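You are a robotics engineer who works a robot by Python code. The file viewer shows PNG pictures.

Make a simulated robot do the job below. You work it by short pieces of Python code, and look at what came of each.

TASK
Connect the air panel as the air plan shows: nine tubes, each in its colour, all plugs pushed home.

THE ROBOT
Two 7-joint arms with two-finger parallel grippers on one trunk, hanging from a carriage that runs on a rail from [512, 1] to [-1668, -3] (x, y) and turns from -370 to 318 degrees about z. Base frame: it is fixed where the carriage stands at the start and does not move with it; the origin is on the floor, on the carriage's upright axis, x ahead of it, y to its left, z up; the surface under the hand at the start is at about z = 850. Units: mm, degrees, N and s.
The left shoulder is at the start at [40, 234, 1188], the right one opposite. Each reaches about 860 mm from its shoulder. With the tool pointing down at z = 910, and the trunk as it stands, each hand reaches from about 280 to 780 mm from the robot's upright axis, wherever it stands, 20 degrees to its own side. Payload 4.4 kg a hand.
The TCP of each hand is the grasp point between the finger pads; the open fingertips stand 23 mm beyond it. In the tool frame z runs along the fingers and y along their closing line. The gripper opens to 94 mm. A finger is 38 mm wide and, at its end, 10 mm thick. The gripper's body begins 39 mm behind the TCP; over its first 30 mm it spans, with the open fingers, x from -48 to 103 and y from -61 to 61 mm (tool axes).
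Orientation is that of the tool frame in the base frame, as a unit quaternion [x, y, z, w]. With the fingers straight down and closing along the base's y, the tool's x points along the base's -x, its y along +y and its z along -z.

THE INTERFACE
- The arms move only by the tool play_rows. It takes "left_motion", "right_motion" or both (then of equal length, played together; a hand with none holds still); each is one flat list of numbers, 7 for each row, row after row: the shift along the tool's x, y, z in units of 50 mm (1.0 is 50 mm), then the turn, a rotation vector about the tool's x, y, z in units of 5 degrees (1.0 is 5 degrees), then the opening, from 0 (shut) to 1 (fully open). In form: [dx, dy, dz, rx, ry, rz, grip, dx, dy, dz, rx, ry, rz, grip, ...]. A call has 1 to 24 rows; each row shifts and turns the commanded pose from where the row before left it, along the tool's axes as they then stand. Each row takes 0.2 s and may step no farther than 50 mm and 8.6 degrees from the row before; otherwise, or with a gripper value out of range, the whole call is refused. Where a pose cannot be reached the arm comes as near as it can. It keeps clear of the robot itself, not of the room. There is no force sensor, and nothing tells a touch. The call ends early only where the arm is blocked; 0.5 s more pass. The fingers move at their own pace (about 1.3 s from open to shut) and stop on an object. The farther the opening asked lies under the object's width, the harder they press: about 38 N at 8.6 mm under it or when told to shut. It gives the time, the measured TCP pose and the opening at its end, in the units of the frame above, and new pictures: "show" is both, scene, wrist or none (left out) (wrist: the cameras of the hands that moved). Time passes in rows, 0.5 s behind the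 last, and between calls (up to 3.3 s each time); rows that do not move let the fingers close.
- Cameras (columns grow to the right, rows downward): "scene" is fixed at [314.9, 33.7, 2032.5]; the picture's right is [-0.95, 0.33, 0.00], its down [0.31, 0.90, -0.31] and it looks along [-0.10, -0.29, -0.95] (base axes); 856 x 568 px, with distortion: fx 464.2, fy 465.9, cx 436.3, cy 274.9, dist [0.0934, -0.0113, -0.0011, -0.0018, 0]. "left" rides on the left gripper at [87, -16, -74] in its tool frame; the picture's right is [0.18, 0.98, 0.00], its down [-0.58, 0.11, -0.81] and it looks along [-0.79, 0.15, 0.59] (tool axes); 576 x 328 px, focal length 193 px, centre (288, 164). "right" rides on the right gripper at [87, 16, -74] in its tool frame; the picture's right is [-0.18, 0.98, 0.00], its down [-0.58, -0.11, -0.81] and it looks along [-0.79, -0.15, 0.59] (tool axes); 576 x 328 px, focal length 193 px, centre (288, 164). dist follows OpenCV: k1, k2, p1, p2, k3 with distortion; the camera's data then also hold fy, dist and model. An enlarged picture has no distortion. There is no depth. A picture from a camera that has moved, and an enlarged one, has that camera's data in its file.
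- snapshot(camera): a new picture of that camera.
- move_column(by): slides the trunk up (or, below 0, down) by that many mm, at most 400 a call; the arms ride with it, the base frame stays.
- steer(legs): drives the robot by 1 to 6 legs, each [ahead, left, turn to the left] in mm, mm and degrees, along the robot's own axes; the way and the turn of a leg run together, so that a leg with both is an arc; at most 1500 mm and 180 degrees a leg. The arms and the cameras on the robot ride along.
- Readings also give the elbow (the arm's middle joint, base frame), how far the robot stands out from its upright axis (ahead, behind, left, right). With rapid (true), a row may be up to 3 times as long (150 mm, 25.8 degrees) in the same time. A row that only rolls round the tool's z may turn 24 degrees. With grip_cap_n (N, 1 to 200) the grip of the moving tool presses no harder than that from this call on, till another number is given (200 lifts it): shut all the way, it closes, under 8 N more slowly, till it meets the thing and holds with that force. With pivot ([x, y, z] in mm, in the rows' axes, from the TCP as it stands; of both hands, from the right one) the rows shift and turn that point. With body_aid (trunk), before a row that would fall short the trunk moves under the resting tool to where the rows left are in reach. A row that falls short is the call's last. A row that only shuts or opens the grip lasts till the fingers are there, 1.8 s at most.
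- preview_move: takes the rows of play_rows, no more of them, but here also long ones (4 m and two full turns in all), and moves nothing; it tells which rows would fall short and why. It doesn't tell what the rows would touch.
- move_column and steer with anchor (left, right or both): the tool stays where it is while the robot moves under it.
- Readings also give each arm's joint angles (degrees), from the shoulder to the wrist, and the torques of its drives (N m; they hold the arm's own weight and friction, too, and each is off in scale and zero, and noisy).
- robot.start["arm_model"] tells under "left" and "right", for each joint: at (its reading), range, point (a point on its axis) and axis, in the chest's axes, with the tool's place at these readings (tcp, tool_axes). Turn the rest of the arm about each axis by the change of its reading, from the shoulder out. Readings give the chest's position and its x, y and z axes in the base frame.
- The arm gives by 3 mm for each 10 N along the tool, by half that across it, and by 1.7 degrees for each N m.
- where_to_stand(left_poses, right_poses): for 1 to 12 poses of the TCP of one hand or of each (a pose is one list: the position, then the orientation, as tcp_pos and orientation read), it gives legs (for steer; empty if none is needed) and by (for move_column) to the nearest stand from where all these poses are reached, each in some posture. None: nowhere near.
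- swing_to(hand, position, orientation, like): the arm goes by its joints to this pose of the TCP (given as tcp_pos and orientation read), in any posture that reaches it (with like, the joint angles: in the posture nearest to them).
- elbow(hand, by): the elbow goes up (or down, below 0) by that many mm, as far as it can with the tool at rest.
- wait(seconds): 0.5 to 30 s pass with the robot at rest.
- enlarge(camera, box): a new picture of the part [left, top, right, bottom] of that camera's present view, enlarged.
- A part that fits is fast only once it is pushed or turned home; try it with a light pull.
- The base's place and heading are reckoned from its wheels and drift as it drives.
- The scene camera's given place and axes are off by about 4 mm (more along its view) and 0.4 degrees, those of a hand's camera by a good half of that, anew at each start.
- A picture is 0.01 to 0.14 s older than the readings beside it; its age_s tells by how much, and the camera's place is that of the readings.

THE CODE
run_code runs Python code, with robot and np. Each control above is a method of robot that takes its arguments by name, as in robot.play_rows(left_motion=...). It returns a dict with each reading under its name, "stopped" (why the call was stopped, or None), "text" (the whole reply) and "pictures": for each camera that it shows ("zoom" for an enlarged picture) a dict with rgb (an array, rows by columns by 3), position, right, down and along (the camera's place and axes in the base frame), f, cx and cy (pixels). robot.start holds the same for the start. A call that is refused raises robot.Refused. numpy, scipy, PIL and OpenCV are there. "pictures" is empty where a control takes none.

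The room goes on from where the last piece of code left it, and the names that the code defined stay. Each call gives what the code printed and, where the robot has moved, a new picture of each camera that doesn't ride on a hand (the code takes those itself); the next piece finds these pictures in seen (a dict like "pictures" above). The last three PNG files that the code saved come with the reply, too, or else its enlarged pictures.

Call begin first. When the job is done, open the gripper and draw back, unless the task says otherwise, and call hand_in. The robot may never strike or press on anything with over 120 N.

Request:
begin()

```text
The code runs in /workdir/runs/start0.
clock: 0.0
left_tcp_pos: [554.8, -39.0, 1199.1]
left_orientation: [0.0, 1.0, 0.0, 0.0]
left_finger_gap: 93.9
left_joint angles: [93.6, 2.5, -64.7, 70.6, 84.8, -115.2, 67.7]
left_joint torques: [29.21, -0.09, 9.38, 1.15, -0.09, 0.1, -0.22]
left_elbow: [415.3, 224.2, 1223.7]
right_tcp_pos: [340.3, -414.9, 1127.4]
right_orientation: [-0.001, 1.0, -0.001, 0.001]
right_finger_gap: 93.8
right_joint angles: [39.6, 79.5, -14.6, 128.1, 99.7, -115.0, 45.1]
right_joint torques: [8.56, 11.79, 6.78, -1.1, 0.08, -0.07, 0.09]
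right_elbow: [110.8, -602.5, 1148.4]
trunk travel left (down, up): [-325.0, 445.0]
robot x, y, heading: [3.4, 0.0, -0.2]
stands out: [605.0, 94.0, 305.0, 679.0]
chest position: [-1.2, 0.1, 1187.5]
chest axes: [[1.0, 0.0, 0.0], [0.0, 1.0, 0.0], [0.0, 0.0, 1.0]]
at 0 s; pictures: scene
```

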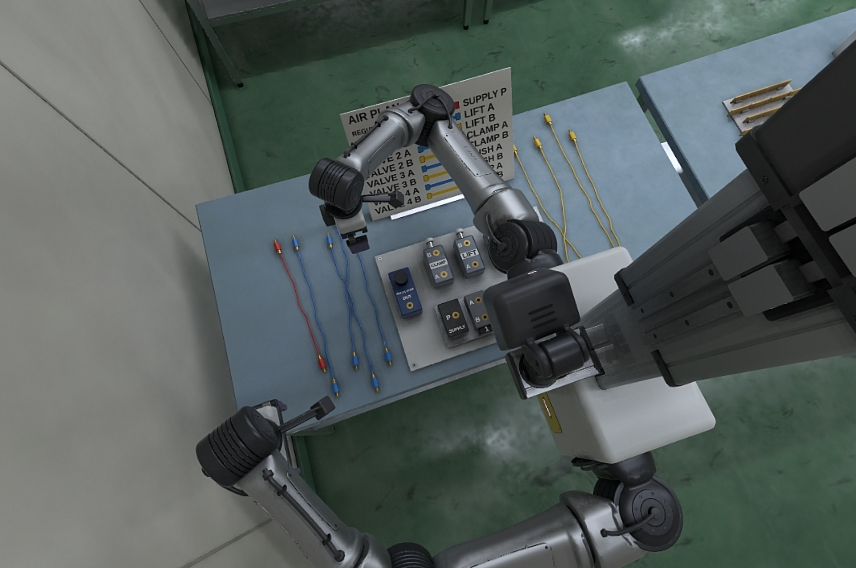

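```python
import pprint
s=robot.start
for k,v in s.items():
    if k not in('pictures','text'): print(k, v)
for k,v in s['pictures'].items():
    print(k,{a:b for a,b in v.items() if a!='rgb'})
r=robot.enlarge(camera='scene',box=[330,60,530,230])
r=robot.enlarge(camera='scene',box=[360,210,540,380])
r=robot.enlarge(camera='scene',box=[250,210,420,410])
print(r['text'])
```

```text
stopped None
clock 0.0
left_tcp_pos [554.8, -39.0, 1199.1]
left_orientation [0.0, 1.0, 0.0, 0.0]
left_finger_gap 93.9
left_joint angles [93.6, 2.5, -64.7, 70.6, 84.8, -115.2, 67.7]
left_joint torques [29.21, -0.09, 9.38, 1.15, -0.09, 0.1, -0.22]
left_elbow [415.3, 224.2, 1223.7]
right_tcp_pos [340.3, -414.9, 1127.4]
right_orientation [-0.001, 1.0, -0.001, 0.001]
right_finger_gap 93.8
right_joint angles [39.6, 79.5, -14.6, 128.1, 99.7, -115.0, 45.1]
right_joint torques [8.56, 11.79, 6.78, -1.1, 0.08, -0.07, 0.09]
right_elbow [110.8, -602.5, 1148.4]
trunk travel left (down, up) [-325.0, 445.0]
robot x, y, heading [3.4, 0.0, -0.2]
stands out [605.0, 94.0, 305.0, 679.0]
chest position [-1.2, 0.1, 1187.5]
chest axes [[1.0, 0.0, 0.0], [0.0, 1.0, 0.0], [0.0, 0.0, 1.0]]
arm_model {'left': {'at': [93.65, 2.54, -64.74, 70.63, 84.79, -115.17, 67.74], 'range': [[-66.0, 170.0], [-23.0, 147.0], [-147.0, 147.0], [2.0, 144.0], [-164.0, 164.0], [-115.0, 115.0], [-172.0, 172.0]], 'point': [[40.0, 161.4, 0.0], [40.0, 234.3, 0.0], [152.0, 239.3, 7.2], [413.8, 222.7, 37.2], [478.8, 146.1, 78.9], [554.6, -39.3, 173.1], [554.6, -39.3, 118.1]], 'axis': [[0.0, -1.0, 0.0], [-0.0636, 0.0, 0.998], [-0.997, -0.0443, -0.0635], [0.0764, -0.4263, -0.9013], [-0.3428, 0.8376, -0.4253], [-0.9255, -0.3788, -0.0001], [-0.0001, 0.0, 1.0]], 'slides': [False, False, False, False, False, False, False], 'tcp': [554.6, -39.3, 11.1], 'tool_axes':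 [[-1.0, 0.0, -0.0001], [0.0, 1.0, 0.0], [0.0001, 0.0, -1.0]]}, 'right': {'at': [39.65, 79.51, -14.63, 128.14, 99.66, -114.98, 45.1], 'range': [[-66.0, 170.0], [-23.0, 147.0], [-147.0, 147.0], [2.0, 144.0], [-164.0, 164.0], [-115.0, 115.0], [-172.0, 172.0]], 'point': [[40.0, -161.4, 0.0], [40.0, -234.4, 0.0], [53.0, -344.8, -15.7], [111.7, -601.2, -39.1], [198.6, -557.4, 9.6], [340.0, -415.0, 102.9], [340.0, -415.1, 47.9]], 'axis': [[0.0, -1.0, 0.0], [-0.77, 0.0, -0.6381], [0.1161, -0.9833, -0.1402], [-0.4126, -0.1761, 0.8937], [0.6388, 0.6435, 0.4218], [0.7094, -0.7048, 0.0009], [0.0002, -0.0011, -1.0]], 'slides': [False, False, False, False, False, False, False], 'tcp': [340.0, -415.2, -59.1], 'tool_axes': [[-1.0, -0.0016, -0.0002], [-0.0016, 1.0, -0.0011], [0.0002, -0.0011, -1.0]]}}
scene {'position': array([ 314.9,   33.7, 2032.5]), 'right': array([-0.9452,  0.3266,  0.    ]), 'down': array([ 0.3107,  0.8993, -0.3077]), 'along': array([-0.1005, -0.2909, -0.9515]), 'f': 464.2, 'cx': 436.3, 'cy': 274.9, 'fy': 465.9, 'dist': array([ 0.0934, -0.0113, -0.0011, -0.0018,  0.    ]), 'model': 'radial', 'age_s': 0.119}
right {'position': array([ 253.1, -398.7, 1202.7]), 'right': array([ 0.1828,  0.9831, -0.0011]), 'down': array([ 0.5805, -0.1071,  0.8072]), 'along': array([ 0.7934, -0.1482, -0.5903]), 'f': 193.2, 'cx': 288.0, 'cy': 164.0, 'age_s': 0.117}
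left {'position': array([ 468.6,  -56.6, 1271.4]), 'right': array([-1.834e-01,  9.830e-01,  6.000e-04]), 'down': array([0.5819, 0.1081, 0.806 ]), 'along': array([ 0.7923,  0.1483, -0.5919]), 'f': 193.2, 'cx': 288.0, 'cy': 164.0, 'age_s': 0.12}
2.87 times; it has an f, cx and cy of its own
at 0 s; pictures: 002_zoom.png, 003_zoom.png, 004_zoom.png
```

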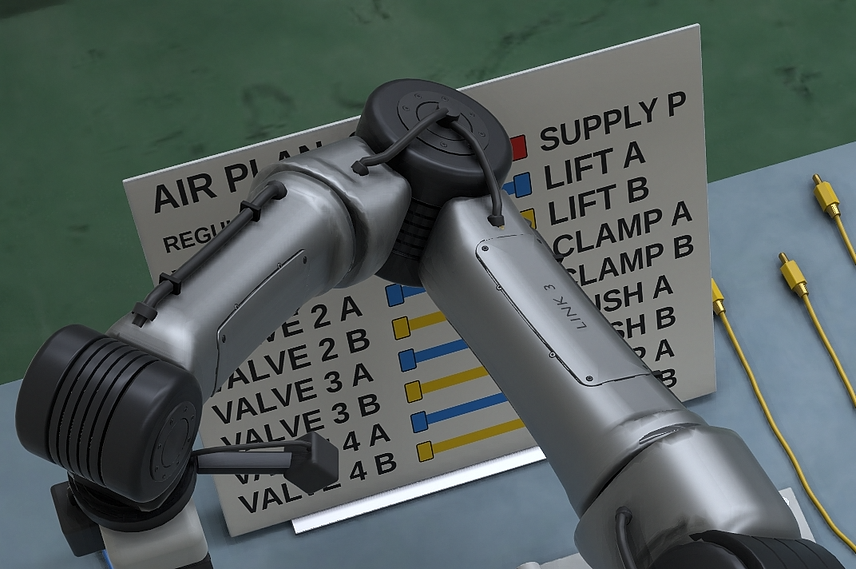

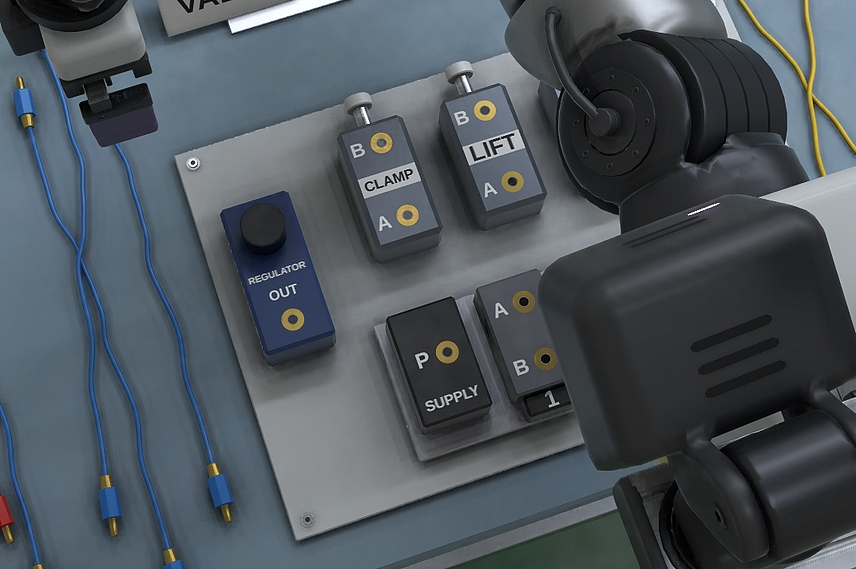

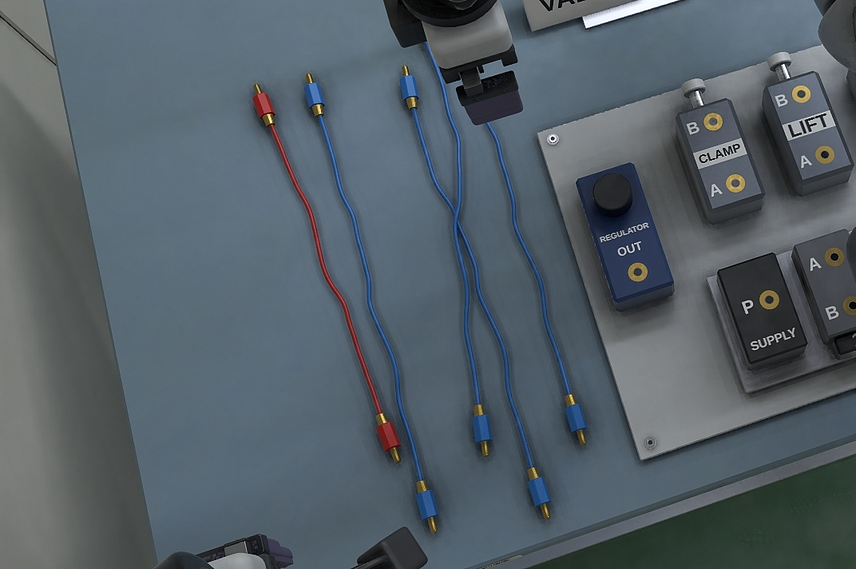

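```python
import cv2
from PIL import Image
from scipy.spatial.transform import Rotation as Rot
np.set_printoptions(precision=2,suppress=True,linewidth=150)
def ray(c,u,v):
    fy=c.get('fy',c['f'])
    if 'dist' in c and c['dist'] is not None:
        K=np.array([[c['f'],0,c['cx']],[0,fy,c['cy']],[0,0,1]])
        x,y=cv2.undistortPoints(np.array([[[u,v]]],float),K,np.array(c['dist'],float))[0,0]
    else:
        x=(u-c['cx'])/c['f'];y=(v-c['cy'])/fy
    d=np.array(c['right'])*x+np.array(c['down'])*y+np.array(c['along'])
    return np.array(c['position'],float),d/np.linalg.norm(d)
def onz(c,u,v,z):
    p,d=ray(c,u,v); return p+d*(z-p[2])/d[2]
def proj(c,P):
    q=np.array(P,float)-c['position']
    x=q@c['right'];y=q@c['down'];z=q@c['along']
    x/=z;y/=z
    if 'dist' in c and c['dist'] is not None:
        k1,k2,p1,p2,k3=c['dist'];r2=x*x+y*y;g=1+k1*r2+k2*r2*r2+k3*r2**3
        x,y=x*g+2*p1*x*y+p2*(r2+2*x*x), y*g+p1*(r2+2*y*y)+2*p2*x*y
    return np.array([c['cx']+c['f']*x,c['cy']+c.get('fy',c['f'])*y])
def save(c,name,scale=1):
    im=Image.fromarray(np.asarray(c['rgb'] if isinstance(c,dict) else c).astype(np.uint8))
    if scale!=1: im=im.resize((int(im.width*scale),int(im.height*scale)),Image.LANCZOS)
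    im.save(name)
sc=robot.start['pictures']['scene']
for n,(u,v) in dict(tabL=(196,204),tabFR=(630,83),tabNL=(243,440),panelFL=(376,256),panelNL=(411,371),boardBL=(372,220),redA=(278,246),redB=(322,364),yel=(548,119),yel2=(615,245)).items():
    print(n,onz(sc,u,v,850))
for z in (1000,1050,1100,1150): print(z,onz(sc,341,112,z),onz(sc,511,68,z))
save(robot.start['pictures']['left'],'l.png',1.5);save(robot.start['pictures']['right'],'r.png',1.5)
```

```text
tabL [ 745.   -734.22  850.  ]
tabFR [-554.13 -705.76  850.  ]
tabNL [750.77 -92.01 850.  ]
panelFL [ 326.74 -431.72  850.  ]
panelNL [ 331.9  -110.56  850.  ]
boardBL [ 306.39 -536.61  850.  ]
redA [ 566.91 -544.28  850.  ]
redB [ 536.03 -200.53  850.  ]
yel [-279.39 -675.29  850.  ]
yel2 [-293.83 -249.84  850.  ]
1000 [ 294.57 -779.58 1000.  ] [-171.56 -762.67 1000.  ]
1050 [ 295.56 -740.2  1050.  ] [-148.01 -724.11 1050.  ]
1100 [ 296.54 -700.81 1100.  ] [-124.45 -685.54 1100.  ]
1150 [ 297.53 -661.43 1150.  ] [-100.89 -646.98 1150.  ]
at 0 s; pictures: l.png, r.png
```

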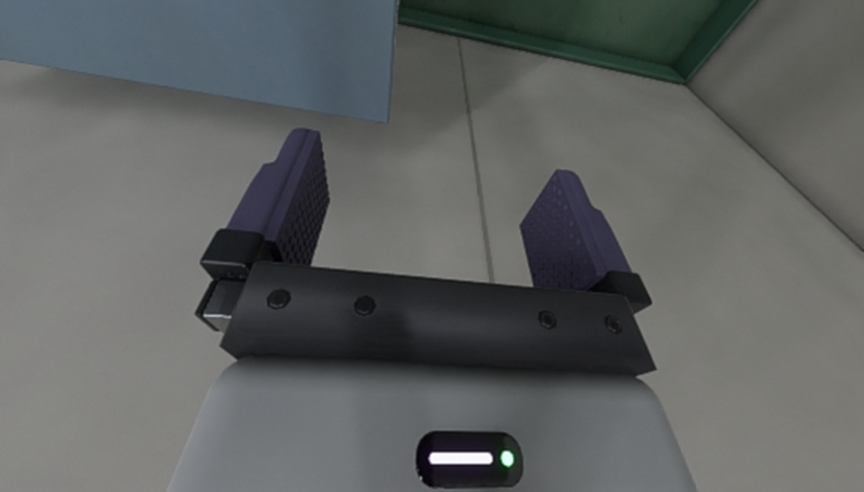

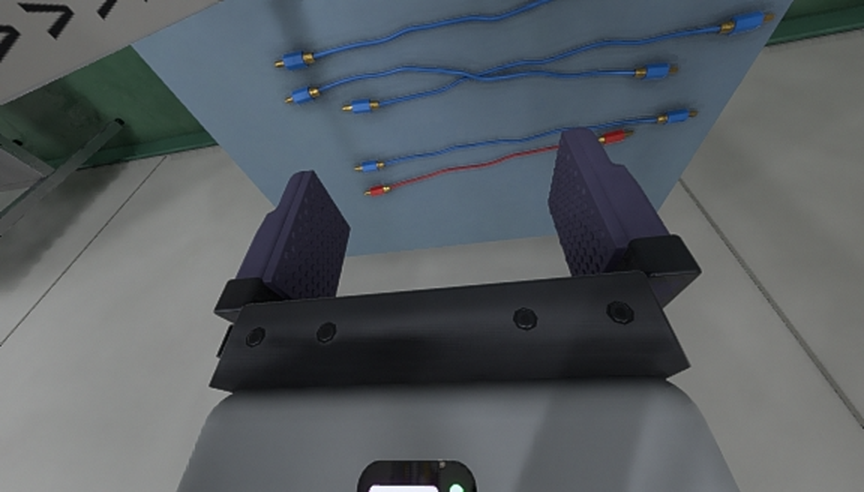

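```python
import time,datetime
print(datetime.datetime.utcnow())
r=robot.move_column(by=200); print(r['text'])
r=robot.steer(legs=[[-750,0,0]]); print(r['text'])
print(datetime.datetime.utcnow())
```

```text
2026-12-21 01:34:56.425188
clock: 3.4
left_tcp_pos: [555.0, -39.1, 1398.1]
left_orientation: [0.0, 1.0, 0.0, 0.0]
left_finger_gap: 93.9
left_joint angles: [93.9, 2.6, -64.9, 70.5, 85.1, -115.1, 67.7]
left_joint torques: [29.07, -0.49, 9.56, 0.88, -0.03, -0.02, -0.26]
left_elbow: [413.1, 224.1, 1424.5]
right_tcp_pos: [339.9, -414.9, 1328.7]
right_orientation: [-0.001, 1.0, -0.001, 0.001]
right_finger_gap: 93.8
right_joint angles: [40.5, 79.6, -15.4, 128.0, 99.9, -115.0, 45.1]
right_joint torques: [9.2, 11.25, 7.34, -1.13, 0.19, -0.14, 0.11]
right_elbow: [112.2, -599.8, 1347.1]
trunk travel left (down, up): [-525.0, 245.0]
robot x, y, heading: [3.4, 0.0, -0.2]
stands out: [605.0, 94.0, 305.0, 679.0]
chest position: [0.2, -1.2, 1386.0]
chest axes: [[1.0, 0.0, 0.0], [0.0, 1.0, 0.0001], [0.0, -0.0001, 1.0]]
clock: 7.4
left_tcp_pos: [-189.5, -40.3, 1399.8]
left_orientation: [-0.001, 1.0, 0.0, 0.0]
left_finger_gap: 93.9
left_joint angles: [93.9, 2.6, -64.9, 70.5, 85.1, -115.1, 67.7]
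left_joint torques: [29.42, -0.54, 9.53, 0.88, -0.02, 0.03, -0.26]
left_elbow: [-331.8, 223.0, 1425.5]
right_tcp_pos: [-402.2, -416.0, 1329.6]
right_orientation: [-0.001, 1.0, -0.001, 0.001]
right_finger_gap: 93.8
right_joint angles: [40.5, 79.7, -15.4, 128.1, 99.9, -115.0, 45.1]
right_joint torques: [9.28, 11.38, 6.97, -1.43, 0.13, -0.13, 0.08]
right_elbow: [-630.2, -602.6, 1348.6]
trunk travel left (down, up): [-523.0, 247.0]
robot x, y, heading: [-745.4, 0.1, 0.2]
stands out: [605.0, 94.0, 304.0, 679.0]
chest position: [-743.0, -1.1, 1385.2]
chest axes: [[1.0, 0.001, 0.0004], [-0.001, 1.0, -0.0001], [-0.0004, 0.0001, 1.0]]
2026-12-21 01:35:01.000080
at 7 s; pictures: scene
```

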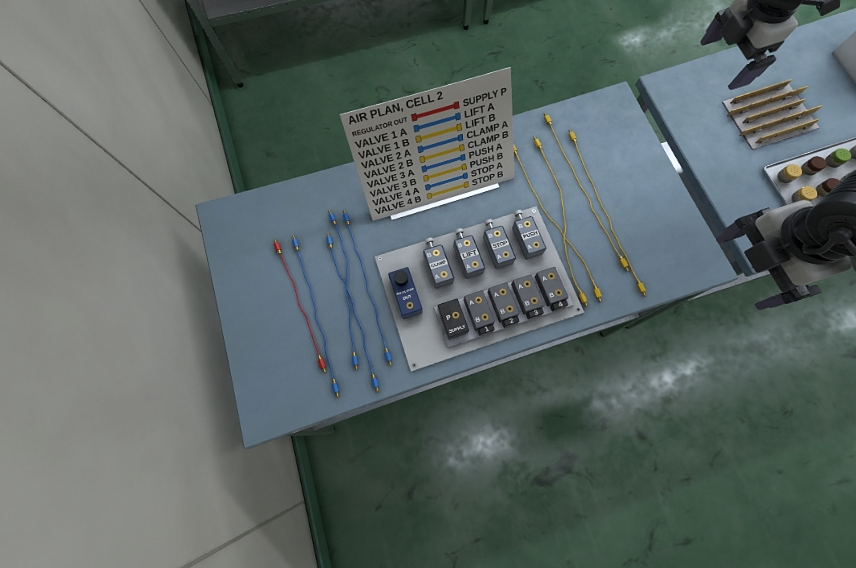

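```python
Z={}
Z['plan']=robot.enlarge(camera='scene',box=[330,60,530,230])['pictures']['zoom']
Z['panel']=robot.enlarge(camera='scene',box=[370,200,590,376])['pictures']['zoom']
Z['yel']=robot.enlarge(camera='scene',box=[490,100,680,320])['pictures']['zoom']
for k in Z: save(Z[k],k+'.png')
```

```text
at 7 s; pictures: plan.png, panel.png, yel.png
```

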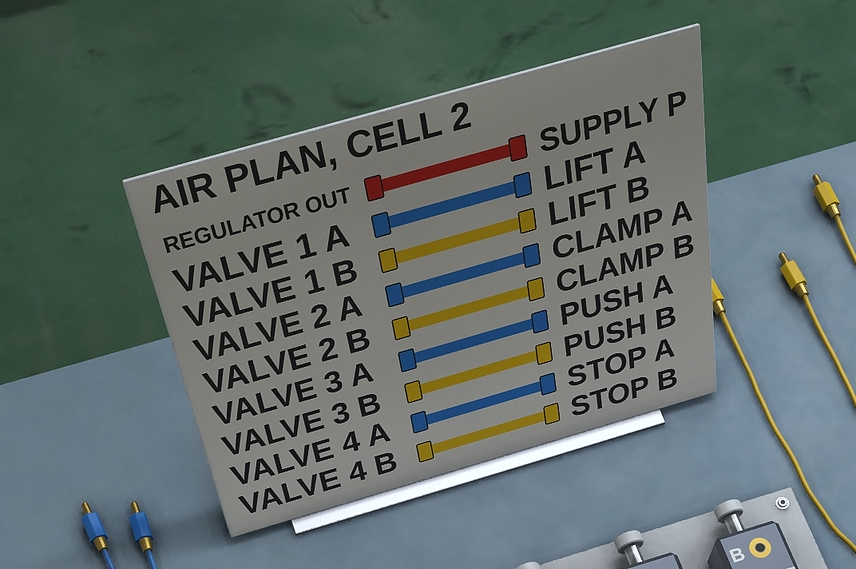

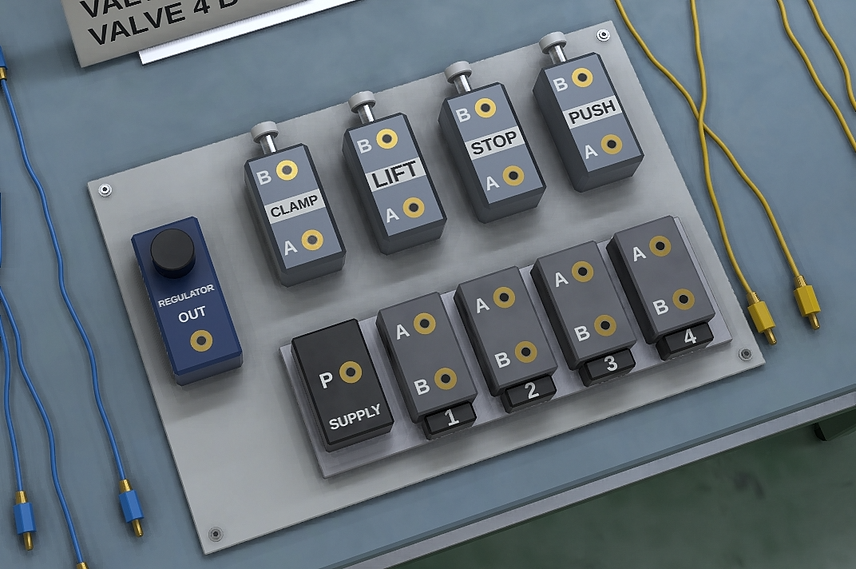

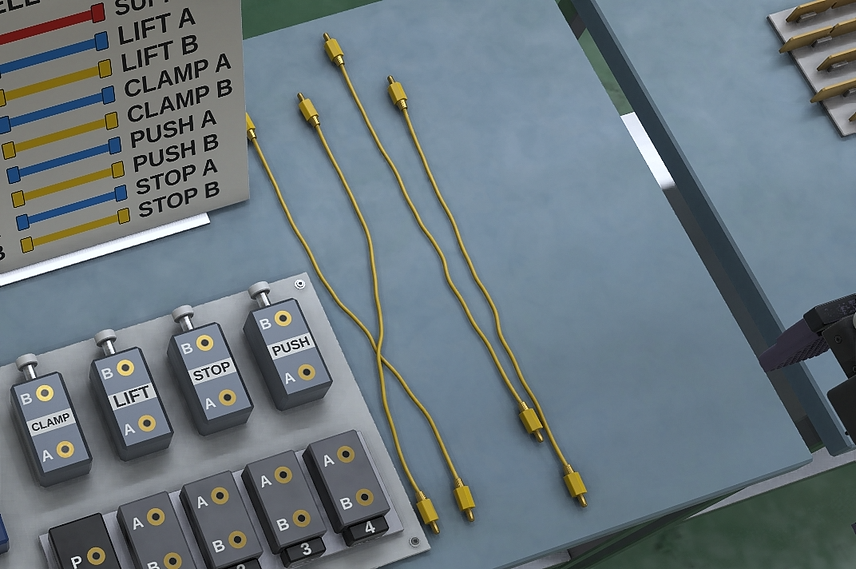

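```python
S={}
def upd(r):
    for k,v in r.items():
        if k not in('pictures','text'): S[k]=v
    if r.get('stopped'): print('STOPPED:',r['stopped'])
    return r
upd(r)
def pose(h): return np.array(S[h+'_tcp_pos'],float), Rot.from_quat(S[h+'_orientation']).as_matrix()
def zoom(cam,box):
    return robot.enlarge(camera=cam,box=[float(b) for b in box])['pictures']['zoom']
def zoomat(cam,u,v,k=6):
    W,H=(856,568) if cam=='scene' else (576,328)
    w,h=W/k,H/k
    u=min(max(u,w/2),W-w/2);v=min(max(v,h/2),H-h/2)
    return zoom(cam,[u-w/2,v-h/2,u+w/2,v+h/2])
Z['b1']=zoomat('scene',355,365); Z['b2']=zoomat('scene',315,240); Z['lh']=zoomat('scene',785,260,4)
for k in('b1','b2','lh'): save(Z[k],k+'.png')
print({a:b for a,b in Z['b1'].items() if a!='rgb'})
```

```text
{'position': array([ 314.9,   33.7, 2032.5]), 'right': array([-0.95,  0.33,  0.  ]), 'down': array([ 0.31,  0.9 , -0.31]), 'along': array([-0.1 , -0.29, -0.95]), 'f': 2816.1, 'cx': 915.1, 'cy': -256.3, 'age_s': 0.116}
at 7 s; pictures: b1.png, b2.png, lh.png
```

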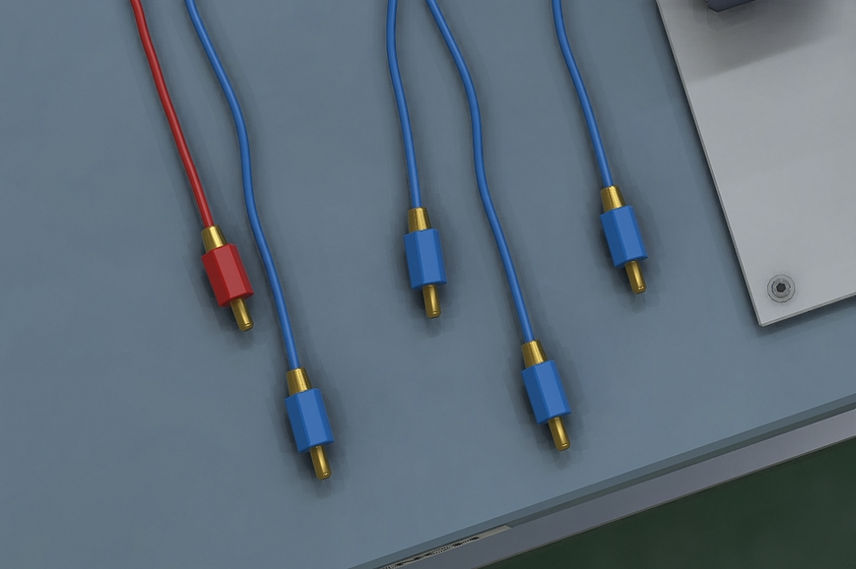

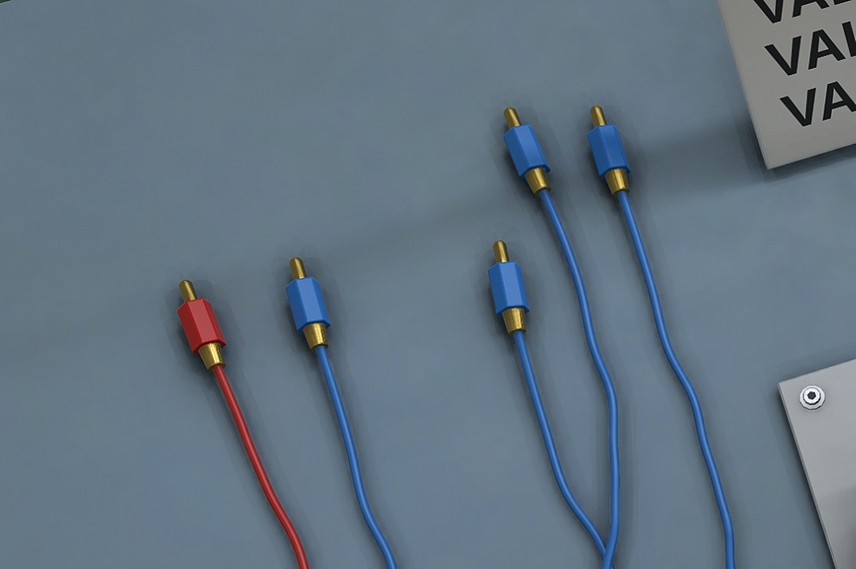

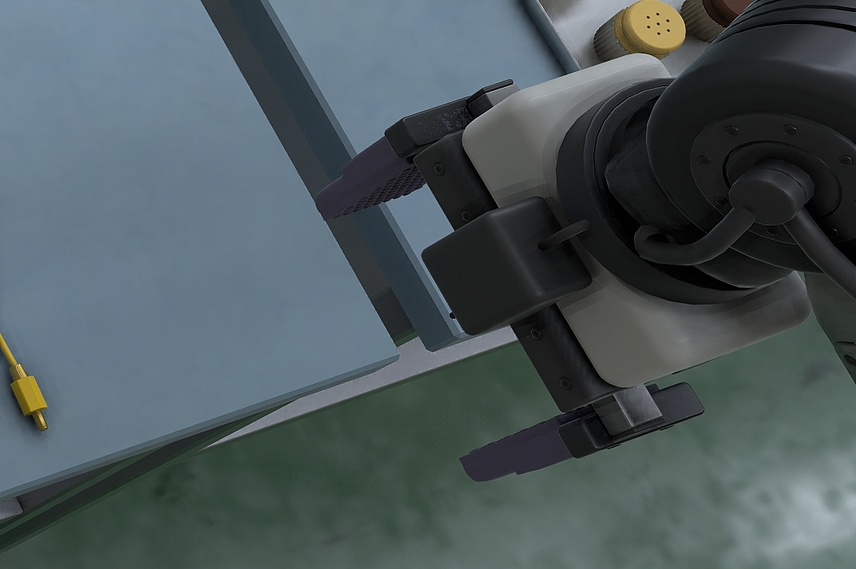

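```python
from scipy.spatial.transform import Slerp
GR={'left':1.0,'right':1.0}
def mkrows(p0,R0,p1,R1,g,step=40.,ang=7.5,n=None):
    dr=Rot.from_matrix(R0.T@R1).as_rotvec()
    if n is None: n=max(1,int(np.ceil(max(np.linalg.norm(p1-p0)/step,np.degrees(np.linalg.norm(dr))/ang))))
    rows=[];R=R0.copy()
    for i in range(n):
        d=R.T@((p1-p0)/n)
        rows.append(list(d/50)+list(np.degrees(dr/n)/5)+[g])
        R=R@Rot.from_rotvec(dr/n).as_matrix()
    return rows
def flat(rows): return [float(x) for r in rows for x in r]
def play(h,rows,**kw):
    r=None
    for i in range(0,len(rows),24):
        r=upd(robot.play_rows(**{h+'_motion':flat(rows[i:i+24])},**kw))
        if r.get('stopped'): break
    return r
def goto(h,p,R=None,g=None,step=40.,ang=7.5,**kw):
    p0,R0=pose(h)
    if R is None: R=R0
    if g is not None: GR[h]=g
    r=play(h,mkrows(p0,R0,np.array(p,float),R,GR[h],step,ang),**kw)
    return r
def err(h,p,R):
    p0,R0=pose(h); return p0-np.array(p), np.degrees(Rot.from_matrix(R0@R.T).as_rotvec())
def unit(v): v=np.array(v,float); return v/np.linalg.norm(v)
def Rzy(z,y):
    z=unit(z);y=np.array(y,float);y=unit(y-z*(y@z));return np.column_stack([np.cross(y,z),y,z])
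def quat(R): return [float(x) for x in Rot.from_matrix(R).as_quat()]
def prev(h,p,R):
    p0,R0=pose(h)
    return robot.preview_move(**{h+'_motion':flat(mkrows(p0,R0,np.array(p,float),R,GR[h],n=12))})
P=np.array([0,50,1450.]); y=unit(sc['position']-P)
for zz,yy in(([1,0,-0.54],y),([1,0,-0.54],-y)):
    z=np.array(zz,float); z-=y*(z@y)
    print(prev('left',P,Rzy(z,yy))['text'])
```

```text
every row is in reach
every row is in reach
at 7 s; pictures: scene
```

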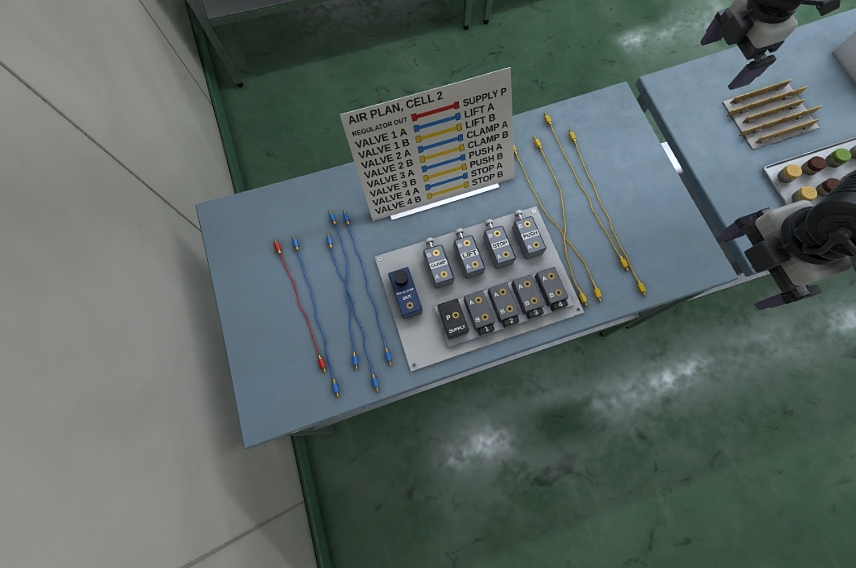

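```python
P=np.array([0,0,1450.]); y=unit(sc['position']-P)
z=np.array([1,0,-0.54]); z-=y*(z@y); Rs=Rzy(z,y)
r=goto('left',P,Rs,g=0.17); print(err('left',P,Rs), S['left_joint angles'],S['left_finger_gap'])
def toolview(h,cam='scene',k=3,ctr=(20,0,-50),plane='xz'):
    p,R=pose(h)
    c0=sc if cam=='scene' else robot.snapshot(camera=cam)['pictures'][cam]
    u,v=proj(c0,p+R@np.array(ctr,float))
    c=zoomat(cam,u,v,k)
    # rectify into the tool plane
    sc_=3.0
    A=np.arange(-90,130,1/sc_);B=np.arange(-220,40,1/sc_)
    AA,BB=np.meshgrid(A,B)
    ax=R[:,0] if plane=='xz' else R[:,1]
    Q=p+AA[...,None]*ax+BB[...,None]*R[:,2]-c['position']
    zz=Q@c['along'];mu=c['cx']+c['f']*(Q@c['right'])/zz;mv=c['cy']+c['f']*(Q@c['down'])/zz
    im=cv2.remap(c['rgb'].astype(np.uint8),mu.astype(np.float32),mv.astype(np.float32),cv2.INTER_CUBIC)
    im=np.clip(255*(im/255.)**0.65,0,255).astype(np.uint8)
    for a in range(-80,130,20):
        x=int((a+90)*sc_);cv2.line(im,(x,0),(x,im.shape[0]),(255,255,0) if a==0 else (255,120,120),1);cv2.putText(im,str(a),(x+2,12),0,.4,(255,255,0))
    for b in range(-200,40,20):
        x=int((b+220)*sc_);cv2.line(im,(0,x),(im.shape[1],x),(255,255,0) if b==0 else (255,120,120),1);cv2.putText(im,str(b),(2,x-2),0,.4,(255,255,0))
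    return c,im
c,im=toolview('left',k=2.2,ctr=(20,0,-80)); save(c,'a.png'); save(im,'b.png')
```

```text
(array([-0.5,  0.3, -0.5]), array([ 0.08, -0.09, -0.22])) [108.3, 8.1, -98.2, 65.5, 52.9, -62.2, -17.1] 16.4
at 11 s; pictures: scene, a.png, b.png
```

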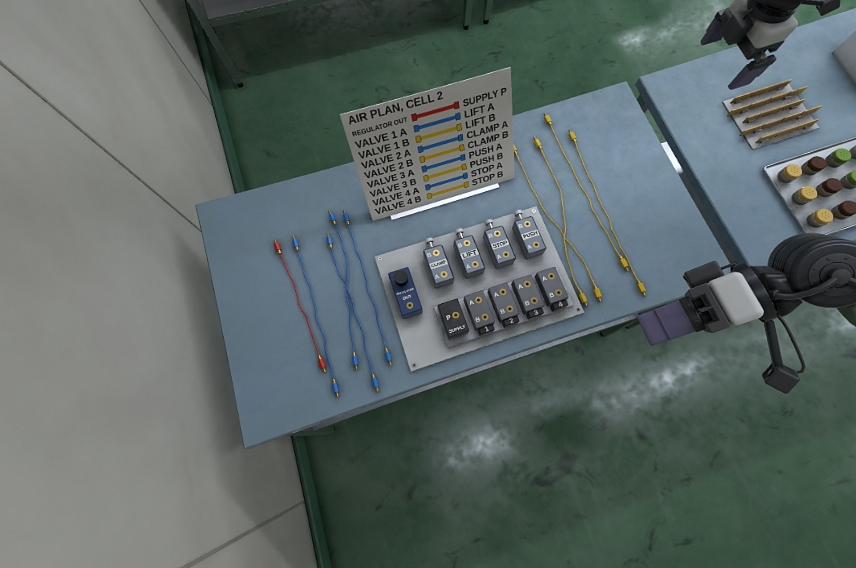

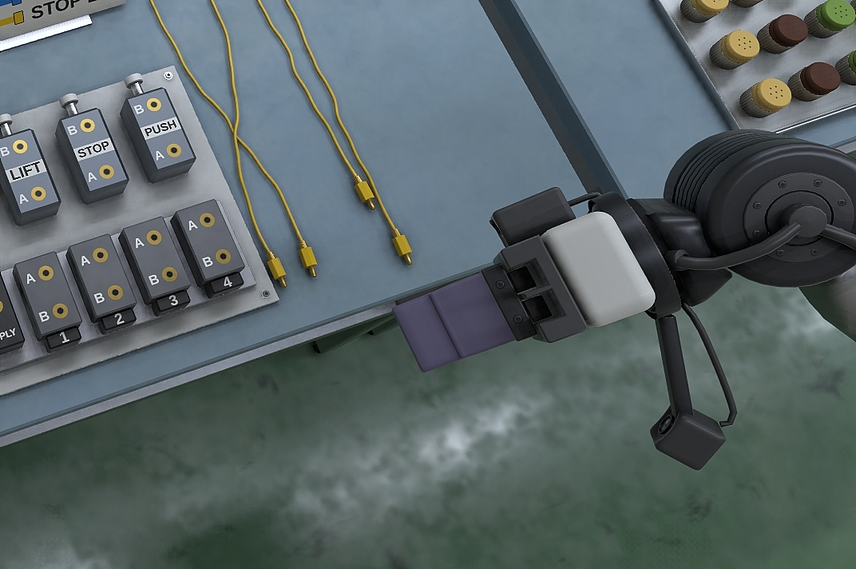

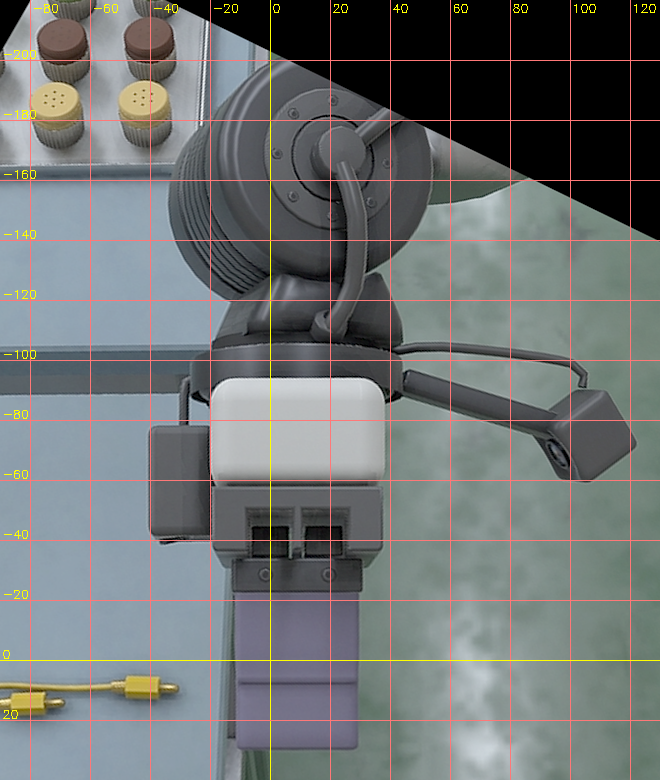

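```python
AM=robot.start['arm_model']
def fk(h,q,full=False):
    m=AM[h];T=np.eye(4);pts=[];axs=[]
    for i in range(7):
        a=unit(m['axis'][i]);p=np.array(m['point'][i])
        pts.append(T[:3,:3]@p+T[:3,3]);axs.append(T[:3,:3]@a)
        Ri=Rot.from_rotvec(a*np.radians(q[i]-m['at'][i])).as_matrix()
        Ti=np.eye(4);Ti[:3,:3]=Ri;Ti[:3,3]=p-Ri@p
        T=T@Ti
    p=T[:3,:3]@np.array(m['tcp'])+T[:3,3];R=T[:3,:3]@np.array(m['tool_axes']).T
    return (p,R,np.array(pts),np.array(axs)) if full else (p,R)
def chest(): return np.array(S['chest position'],float),np.array(S['chest axes'],float).T
for h in('left','right'):
    p,R=fk(h,S[h+'_joint angles']);c,C=chest();print(h,c+C@p,pose(h)[0],np.degrees(Rot.from_matrix((C@R).T@pose(h)[1]).as_rotvec()))
print('wall',onz(sc,207,70,0),onz(sc,232,170,0),onz(sc,295,440,0),onz(sc,315,545,0))
pp=Z['panel']
SP=dict(REG=(201,341),SUP=(350,372),V1A=(424,324),V1B=(445,379),V2A=(504,297),V2B=(526,352),V3A=(582,271),V3B=(605,325),V4A=(660,245),V4B=(683,299),
 CLAMPB=(287,170),CLAMPA=(312,240),LIFTB=(386,139),LIFTA=(413,207),STOPB=(485,107),STOPA=(513,175),PUSHB=(582,77),PUSHA=(611,144))
for k,(u,v) in SP.items(): print(k,onz(pp,u,v,900))
for u,v in((88,182),(610,21),(765,363),(204,553)): print(onz(pp,u,v,856))
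pl=Z['plan']
print(onz(pl,232,535,852),onz(pl,716,392,852))
for z in(1080,1120,1160): print(onz(pl,123,181,z),onz(pl,699,24,z))
print(S)
```

```text
left [  -0.23    2.1  1448.63] [  -0.5    0.3 1449.5] [-0.05  0.02  0.14]
right [-403.58 -415.16 1328.5 ] [-403.7 -415.3 1329.8] [-0.   -0.05  0.  ]
wall [  851.8  -2011.44     0.  ] [  860.79 -1412.54    -0.  ] [ 870.69 -111.24    0.  ] [879.5 271.6   0. ]
REG [ 284.64 -258.3   900.  ]
SUP [ 184.25 -197.74  900.  ]
V1A [ 117.22 -214.79  900.  ]
V1B [ 117.37 -168.83  900.  ]
V2A [  50.67 -214.77  900.  ]
V2B [  50.86 -168.3   900.  ]
V3A [ -14.85 -214.5   900.  ]
V3B [ -14.94 -168.27  900.  ]
V4A [ -81.1  -214.24  900.  ]
V4B [ -80.44 -167.75  900.  ]
CLAMPB [ 175.94 -369.75  900.  ]
CLAMPA [ 176.54 -307.64  900.  ]
LIFTB [  91.84 -368.89  900.  ]
LIFTA [  91.63 -307.44  900.  ]
STOPB [   6.28 -368.85  900.  ]
STOPA [   6.57 -306.71  900.  ]
PUSHB [ -78.28 -367.69  900.  ]
PUSHA [ -77.82 -305.69  900.  ]
[ 329.98 -429.27  856.  ]
[-136.38 -423.94  856.  ]
[-136.29 -105.5   856.  ]
[ 333.17 -109.67  856.  ]
[ 304.39 -533.81  852.  ] [-114.38 -526.87  852.  ]
[ 300.83 -710.66 1080.  ] [-133.42 -703.95 1080.  ]
[ 301.42 -679.4  1120.  ] [-114.6  -672.97 1120.  ]
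[ 302.01 -648.14 1160.  ] [ -95.77 -641.99 1160.  ]
{'stopped': None, 'clock': 10.8, 'left_tcp_pos': [-0.5, 0.3, 1449.5], 'left_orientation': [0.593, 0.621, 0.353, 0.372], 'left_finger_gap': 16.4, 'left_joint angles': [108.3, 8.1, -98.2, 65.5, 52.9, -62.2, -17.1], 'left_joint torques': [31.56, 0.27, 9.69, -2.83, -0.65, 0.57, -0.2], 'left_elbow': [-345.7, 253.3, 1501.0], 'right_tcp_pos': [-403.7, -415.3, 1329.8], 'right_orientation': [-0.001, 1.0, -0.001, 0.001], 'right_finger_gap': 93.8, 'right_joint angles': [40.1, 79.8, -15.2, 128.1, 99.7, -114.7, 45.0], 'right_joint torques': [8.83, 11.35, 7.36, -1.23, 0.18, 0.04, 0.08], 'right_elbow': [-631.5, -597.9, 1348.9], 'trunk travel left (down, up)': [-523.0, 247.0], 'robot x, y, heading': [-745.8, 0.1, 0.2], 'stands out': [773.0, 94.0, 331.0, 679.0], 'chest position': [-744.1, 0.1, 1387.2], 'chest axes': [[1.0, 0.0009, 0.0], [-0.0009, 1.0, -0.0001], [0.0, 0.0001, 1.0]], "left joints allow a turn about the tool's z of": [160.0, -240.0]}
at 11 s; pictures: none, as the robot has not moved
```

```python
from scipy.optimize import least_squares
def ik(h,p,R,q0,c=None,C=None,w=0.02,qpref=None):
    if c is None: c,C=chest()
    pl=C.T@(np.array(p)-c);Rl=C.T@R
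    rg=np.array(AM[h]['range']);lo=rg[:,0]+2;hi=rg[:,1]-2
    q0=np.clip(np.array(q0,float),lo+.1,hi-.1)
    qp=q0 if qpref is None else np.array(qpref,float)
    def f(q):
        pp,RR=fk(h,q)
        return np.r_[pp-pl,np.degrees(Rot.from_matrix(RR.T@Rl).as_rotvec())*3,w*(q-qp)]
    s=least_squares(f,q0,bounds=(lo,hi),max_nfev=60)
    e=np.linalg.norm(s.fun[:6]);pts=fk(h,s.x,True)[2]
    return s.x,e,c+C@pts[3]
Rd=Rzy([0,0,-1],[0,1,0])
r=goto('left',[-330,250,1330],Rd,g=1); print(err('left',[-330,250,1330],Rd),S['left_joint angles'],S['left_elbow'])
r=upd(robot.steer(legs=[[845,0,0],[0,0,-90]])); print(r['text'])
```

```text
(array([-1.1, -1.6, -1.2]), array([0.  , 0.11, 0.23])) [102.4, 57.5, -86.2, 123.6, 103.6, -98.1, 67.4] [-481.9, 532.9, 1439.0]
clock: 22.3
left_tcp_pos: [346.9, -417.3, 1330.2]
left_orientation: [0.713, 0.702, 0.001, 0.0]
left_finger_gap: 94.1
left_joint angles: [102.4, 57.4, -86.2, 123.5, 103.6, -98.2, 67.3]
left_joint torques: [18.88, -3.21, 10.07, -1.79, -0.13, 0.13, -0.23]
left_elbow: [632.8, -272.3, 1439.4]
right_tcp_pos: [-316.9, -334.2, 1328.8]
right_orientation: [0.712, 0.702, 0.0, 0.001]
right_finger_gap: 93.8
right_joint angles: [40.0, 79.8, -15.2, 128.1, 99.8, -114.6, 45.0]
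right_joint torques: [9.15, 11.07, 6.76, -1.04, 0.14, -0.12, 0.05]
right_elbow: [-498.1, -102.6, 1351.5]
trunk travel left (down, up): [-525.0, 245.0]
robot x, y, heading: [102.6, 2.4, -91.1]
stands out: [465.0, 94.0, 601.0, 679.0]
chest position: [104.6, 0.1, 1387.7]
chest axes: [[-0.0156, -0.9999, -0.0001], [0.9999, -0.0156, -0.0002], [0.0002, -0.0001, 1.0]]
at 22 s; pictures: scene
```

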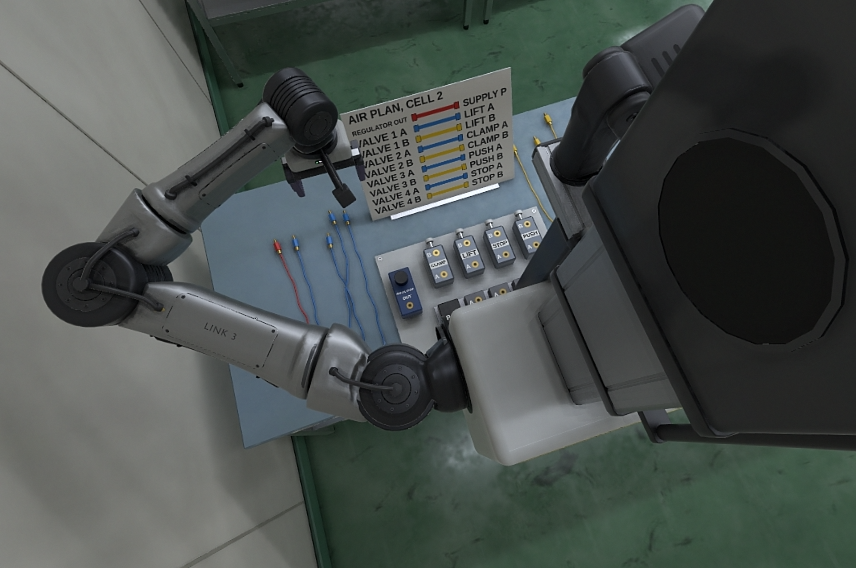

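```python
def Rdown(yaw,tilt=0):
    # yaw: azimuth (deg) of the tool's x (camera side); tilt>0 leans the hand toward the camera side
    x=np.array([np.cos(np.radians(yaw)),np.sin(np.radians(yaw)),0]);z=np.array([0,0,-1.])
    R=np.column_stack([x,np.cross(z,x),z])
    return R@Rot.from_rotvec([0,-np.radians(tilt),0]).as_matrix()
print(Rdown(90,20))
def snap(h): return robot.snapshot(camera=h)['pictures'][h]
P=[200,-260,1040];R=Rdown(70)
print(prev('left',P,R)['text'])
r=goto('left',P,R); print(err('left',P,R),S['left_joint angles'],S['left_elbow'])
c=snap('left'); save(c,'l.png',1.5)
u,v=proj(c,[176,-308,900]);c2=zoomat('left',u,v,4);save(c2,'a.png');print(c2['rgb'].shape,c2['f'])
```

```text
[[ 0.    1.   -0.  ]
 [ 0.94 -0.   -0.34]
 [-0.34  0.   -0.94]]
every row is in reach
(array([ 1.6, -0.4, -0.6]), array([-0.03, -0.16,  0.37])) [68.2, 32.6, -109.3, 137.3, 54.7, -84.1, 91.1] [509.6, -348.3, 1255.8]
(328, 576, 3) 772.8
at 25 s; pictures: scene, l.png, a.png
```

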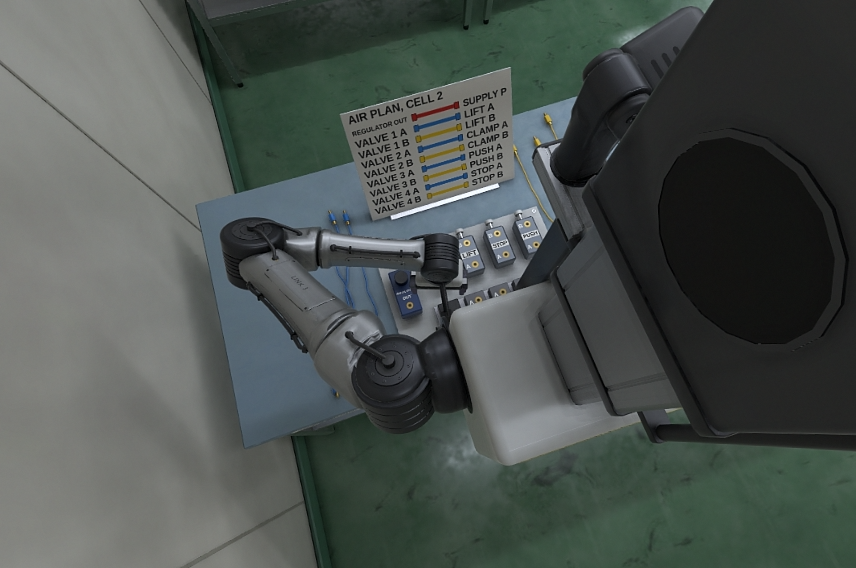

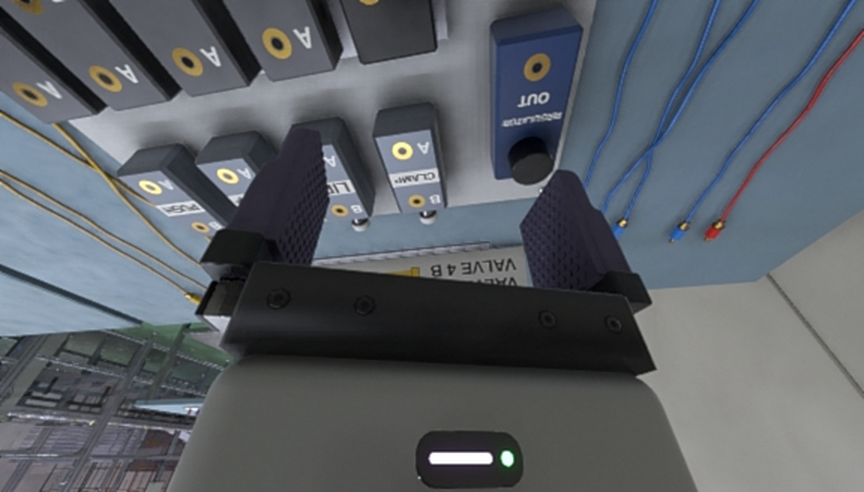

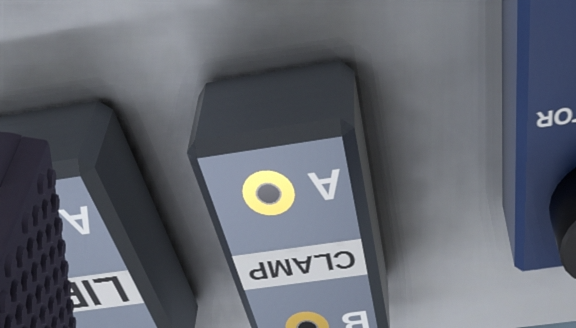

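```python
SOCK={k:onz(Z['panel'],u,v,900) for k,(u,v) in SP.items()}
def rectify(c,O,ex,ey,a0,a1,b0,b1,s):
    A=np.arange(a0,a1,1/s);B=np.arange(b0,b1,1/s);AA,BB=np.meshgrid(A,B)
    Q=np.array(O)+AA[...,None]*np.array(ex)+BB[...,None]*np.array(ey)-c['position']
    zz=Q@c['along'];mu=c['cx']+c['f']*(Q@c['right'])/zz;mv=c['cy']+c['f']*(Q@c['down'])/zz
    mu[zz<=1]=-10
    return cv2.remap(c['rgb'].astype(np.uint8),(mu-PXO).astype(np.float32),(mv-PXO).astype(np.float32),cv2.INTER_LINEAR)
PXO=0.5
def fitcirc(p):
    A=np.c_[2*p,np.ones(len(p))];s=np.linalg.lstsq(A,(p**2).sum(1),rcond=None)[0]
    return s[:2],np.sqrt(s[2]+s[0]**2+s[1]**2)
def ring(c,P,win=24,dbg=False):
    s=6.;im=rectify(c,P,[1,0,0],[0,-1,0],-win,win,-win,win,s).astype(float)
    yel=(im[...,0]+im[...,1])/2-im[...,2]
    yel=cv2.GaussianBlur(yel,(0,0),1.2)
    m=(yel>22).astype(np.uint8)
    n,lab,st,cen=cv2.connectedComponentsWithStats(m)
    best=None
    for i in range(1,n):
        if not(100<st[i,4]/s/s<330): continue
        d=np.linalg.norm(cen[i]/s-win)
        if best is None or d<best[0]: best=(d,i)
    if best is None: return None
    i=best[1];top=np.median(yel[lab==i]);bg=np.median(yel[(cv2.dilate((lab==i).astype(np.uint8),np.ones((19,19)))>0)&(m==0)])
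    m2=((yel>(top+bg)/2)&(cv2.dilate((lab==i).astype(np.uint8),np.ones((9,9)))>0)).astype(np.uint8)
    cs,_=cv2.findContours(m2,cv2.RETR_EXTERNAL,cv2.CHAIN_APPROX_NONE)
    p=max(cs,key=len)[:,0,:]/s-win
    ctr,rad=fitcirc(p);res=np.std(np.linalg.norm(p-ctr,axis=1))
    return np.array(P)+[ctr[0],-ctr[1],0],rad,res
def camR(c): return np.column_stack([c['right'],c['down'],c['along']])
def survey(h,names=None,k=4,fix=None):
    c=snap(h);out={}
    cc=fix(c,h) if fix else c
    for n,P in SOCK.items():
        if names and n not in names: continue
        if (P-cc['position'])@cc['along']<30: continue
        u,v=proj(cc,P)
        if not(12<u<564 and 10<v<175): continue
        z=zoomat(h,u,v,k); z=fix(z,h) if fix else z
        g=ring(z,P)
        if g is None or g[2]>0.3 or not(7.5<g[1]<10.5): continue
        q=camR(z).T@(g[0]-z['position']);out[n]=(q[:2]/q[2],g[0],g[1])
    return dict(h=h,pos=np.array(c['position']),R=camR(c),obs=out,c=c,tcp=pose(h))
t=time.time();VW=[survey('left')];print(time.time()-t)
for n,o in VW[0]['obs'].items(): print(n,o[1]-SOCK[n],round(o[2],2))
r=upd(robot.move_column(by=70))
for P,R in(([200,-260,1040],Rdown(70)),([230,-260,990],Rdown(20)),([160,-300,990],Rdown(70)),([100,-270,1000],Rdown(40)),([150,-290,1020],Rdown(0)),([200,-300,1020],Rdown(-50,15)),([180,-260,1020],Rdown(-80,25))):
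    print(prev('left',P,R)['text'][:200])
```

```text
6.3308470249176025
REG [-11.75  -9.61   0.  ] 8.22
V1A [ -9.   -12.68   0.  ] 8.22
V2A [ -7.15 -13.02   0.  ] 8.21
V3A [ -6.23 -13.6    0.  ] 8.21
CLAMPB [-8.03 -8.55  0.  ] 8.17
CLAMPA [-8.96 -9.85  0.  ] 8.29
LIFTB [-7.29 -9.71  0.  ] 8.15
STOPA [ -5.61 -11.46   0.  ] 8.26
PUSHB [ -3.54 -11.51   0.  ] 8.14
PUSHA [ -4.35 -12.81   0.  ] 8.25
every row is in reach
every row is in reach
every row is in reach
every row is in reach
every row is in reach
every row is in reach
every row is in reach
at 26 s; pictures: scene, 038_zoom.png, 039_zoom.png, 040_zoom.png
```

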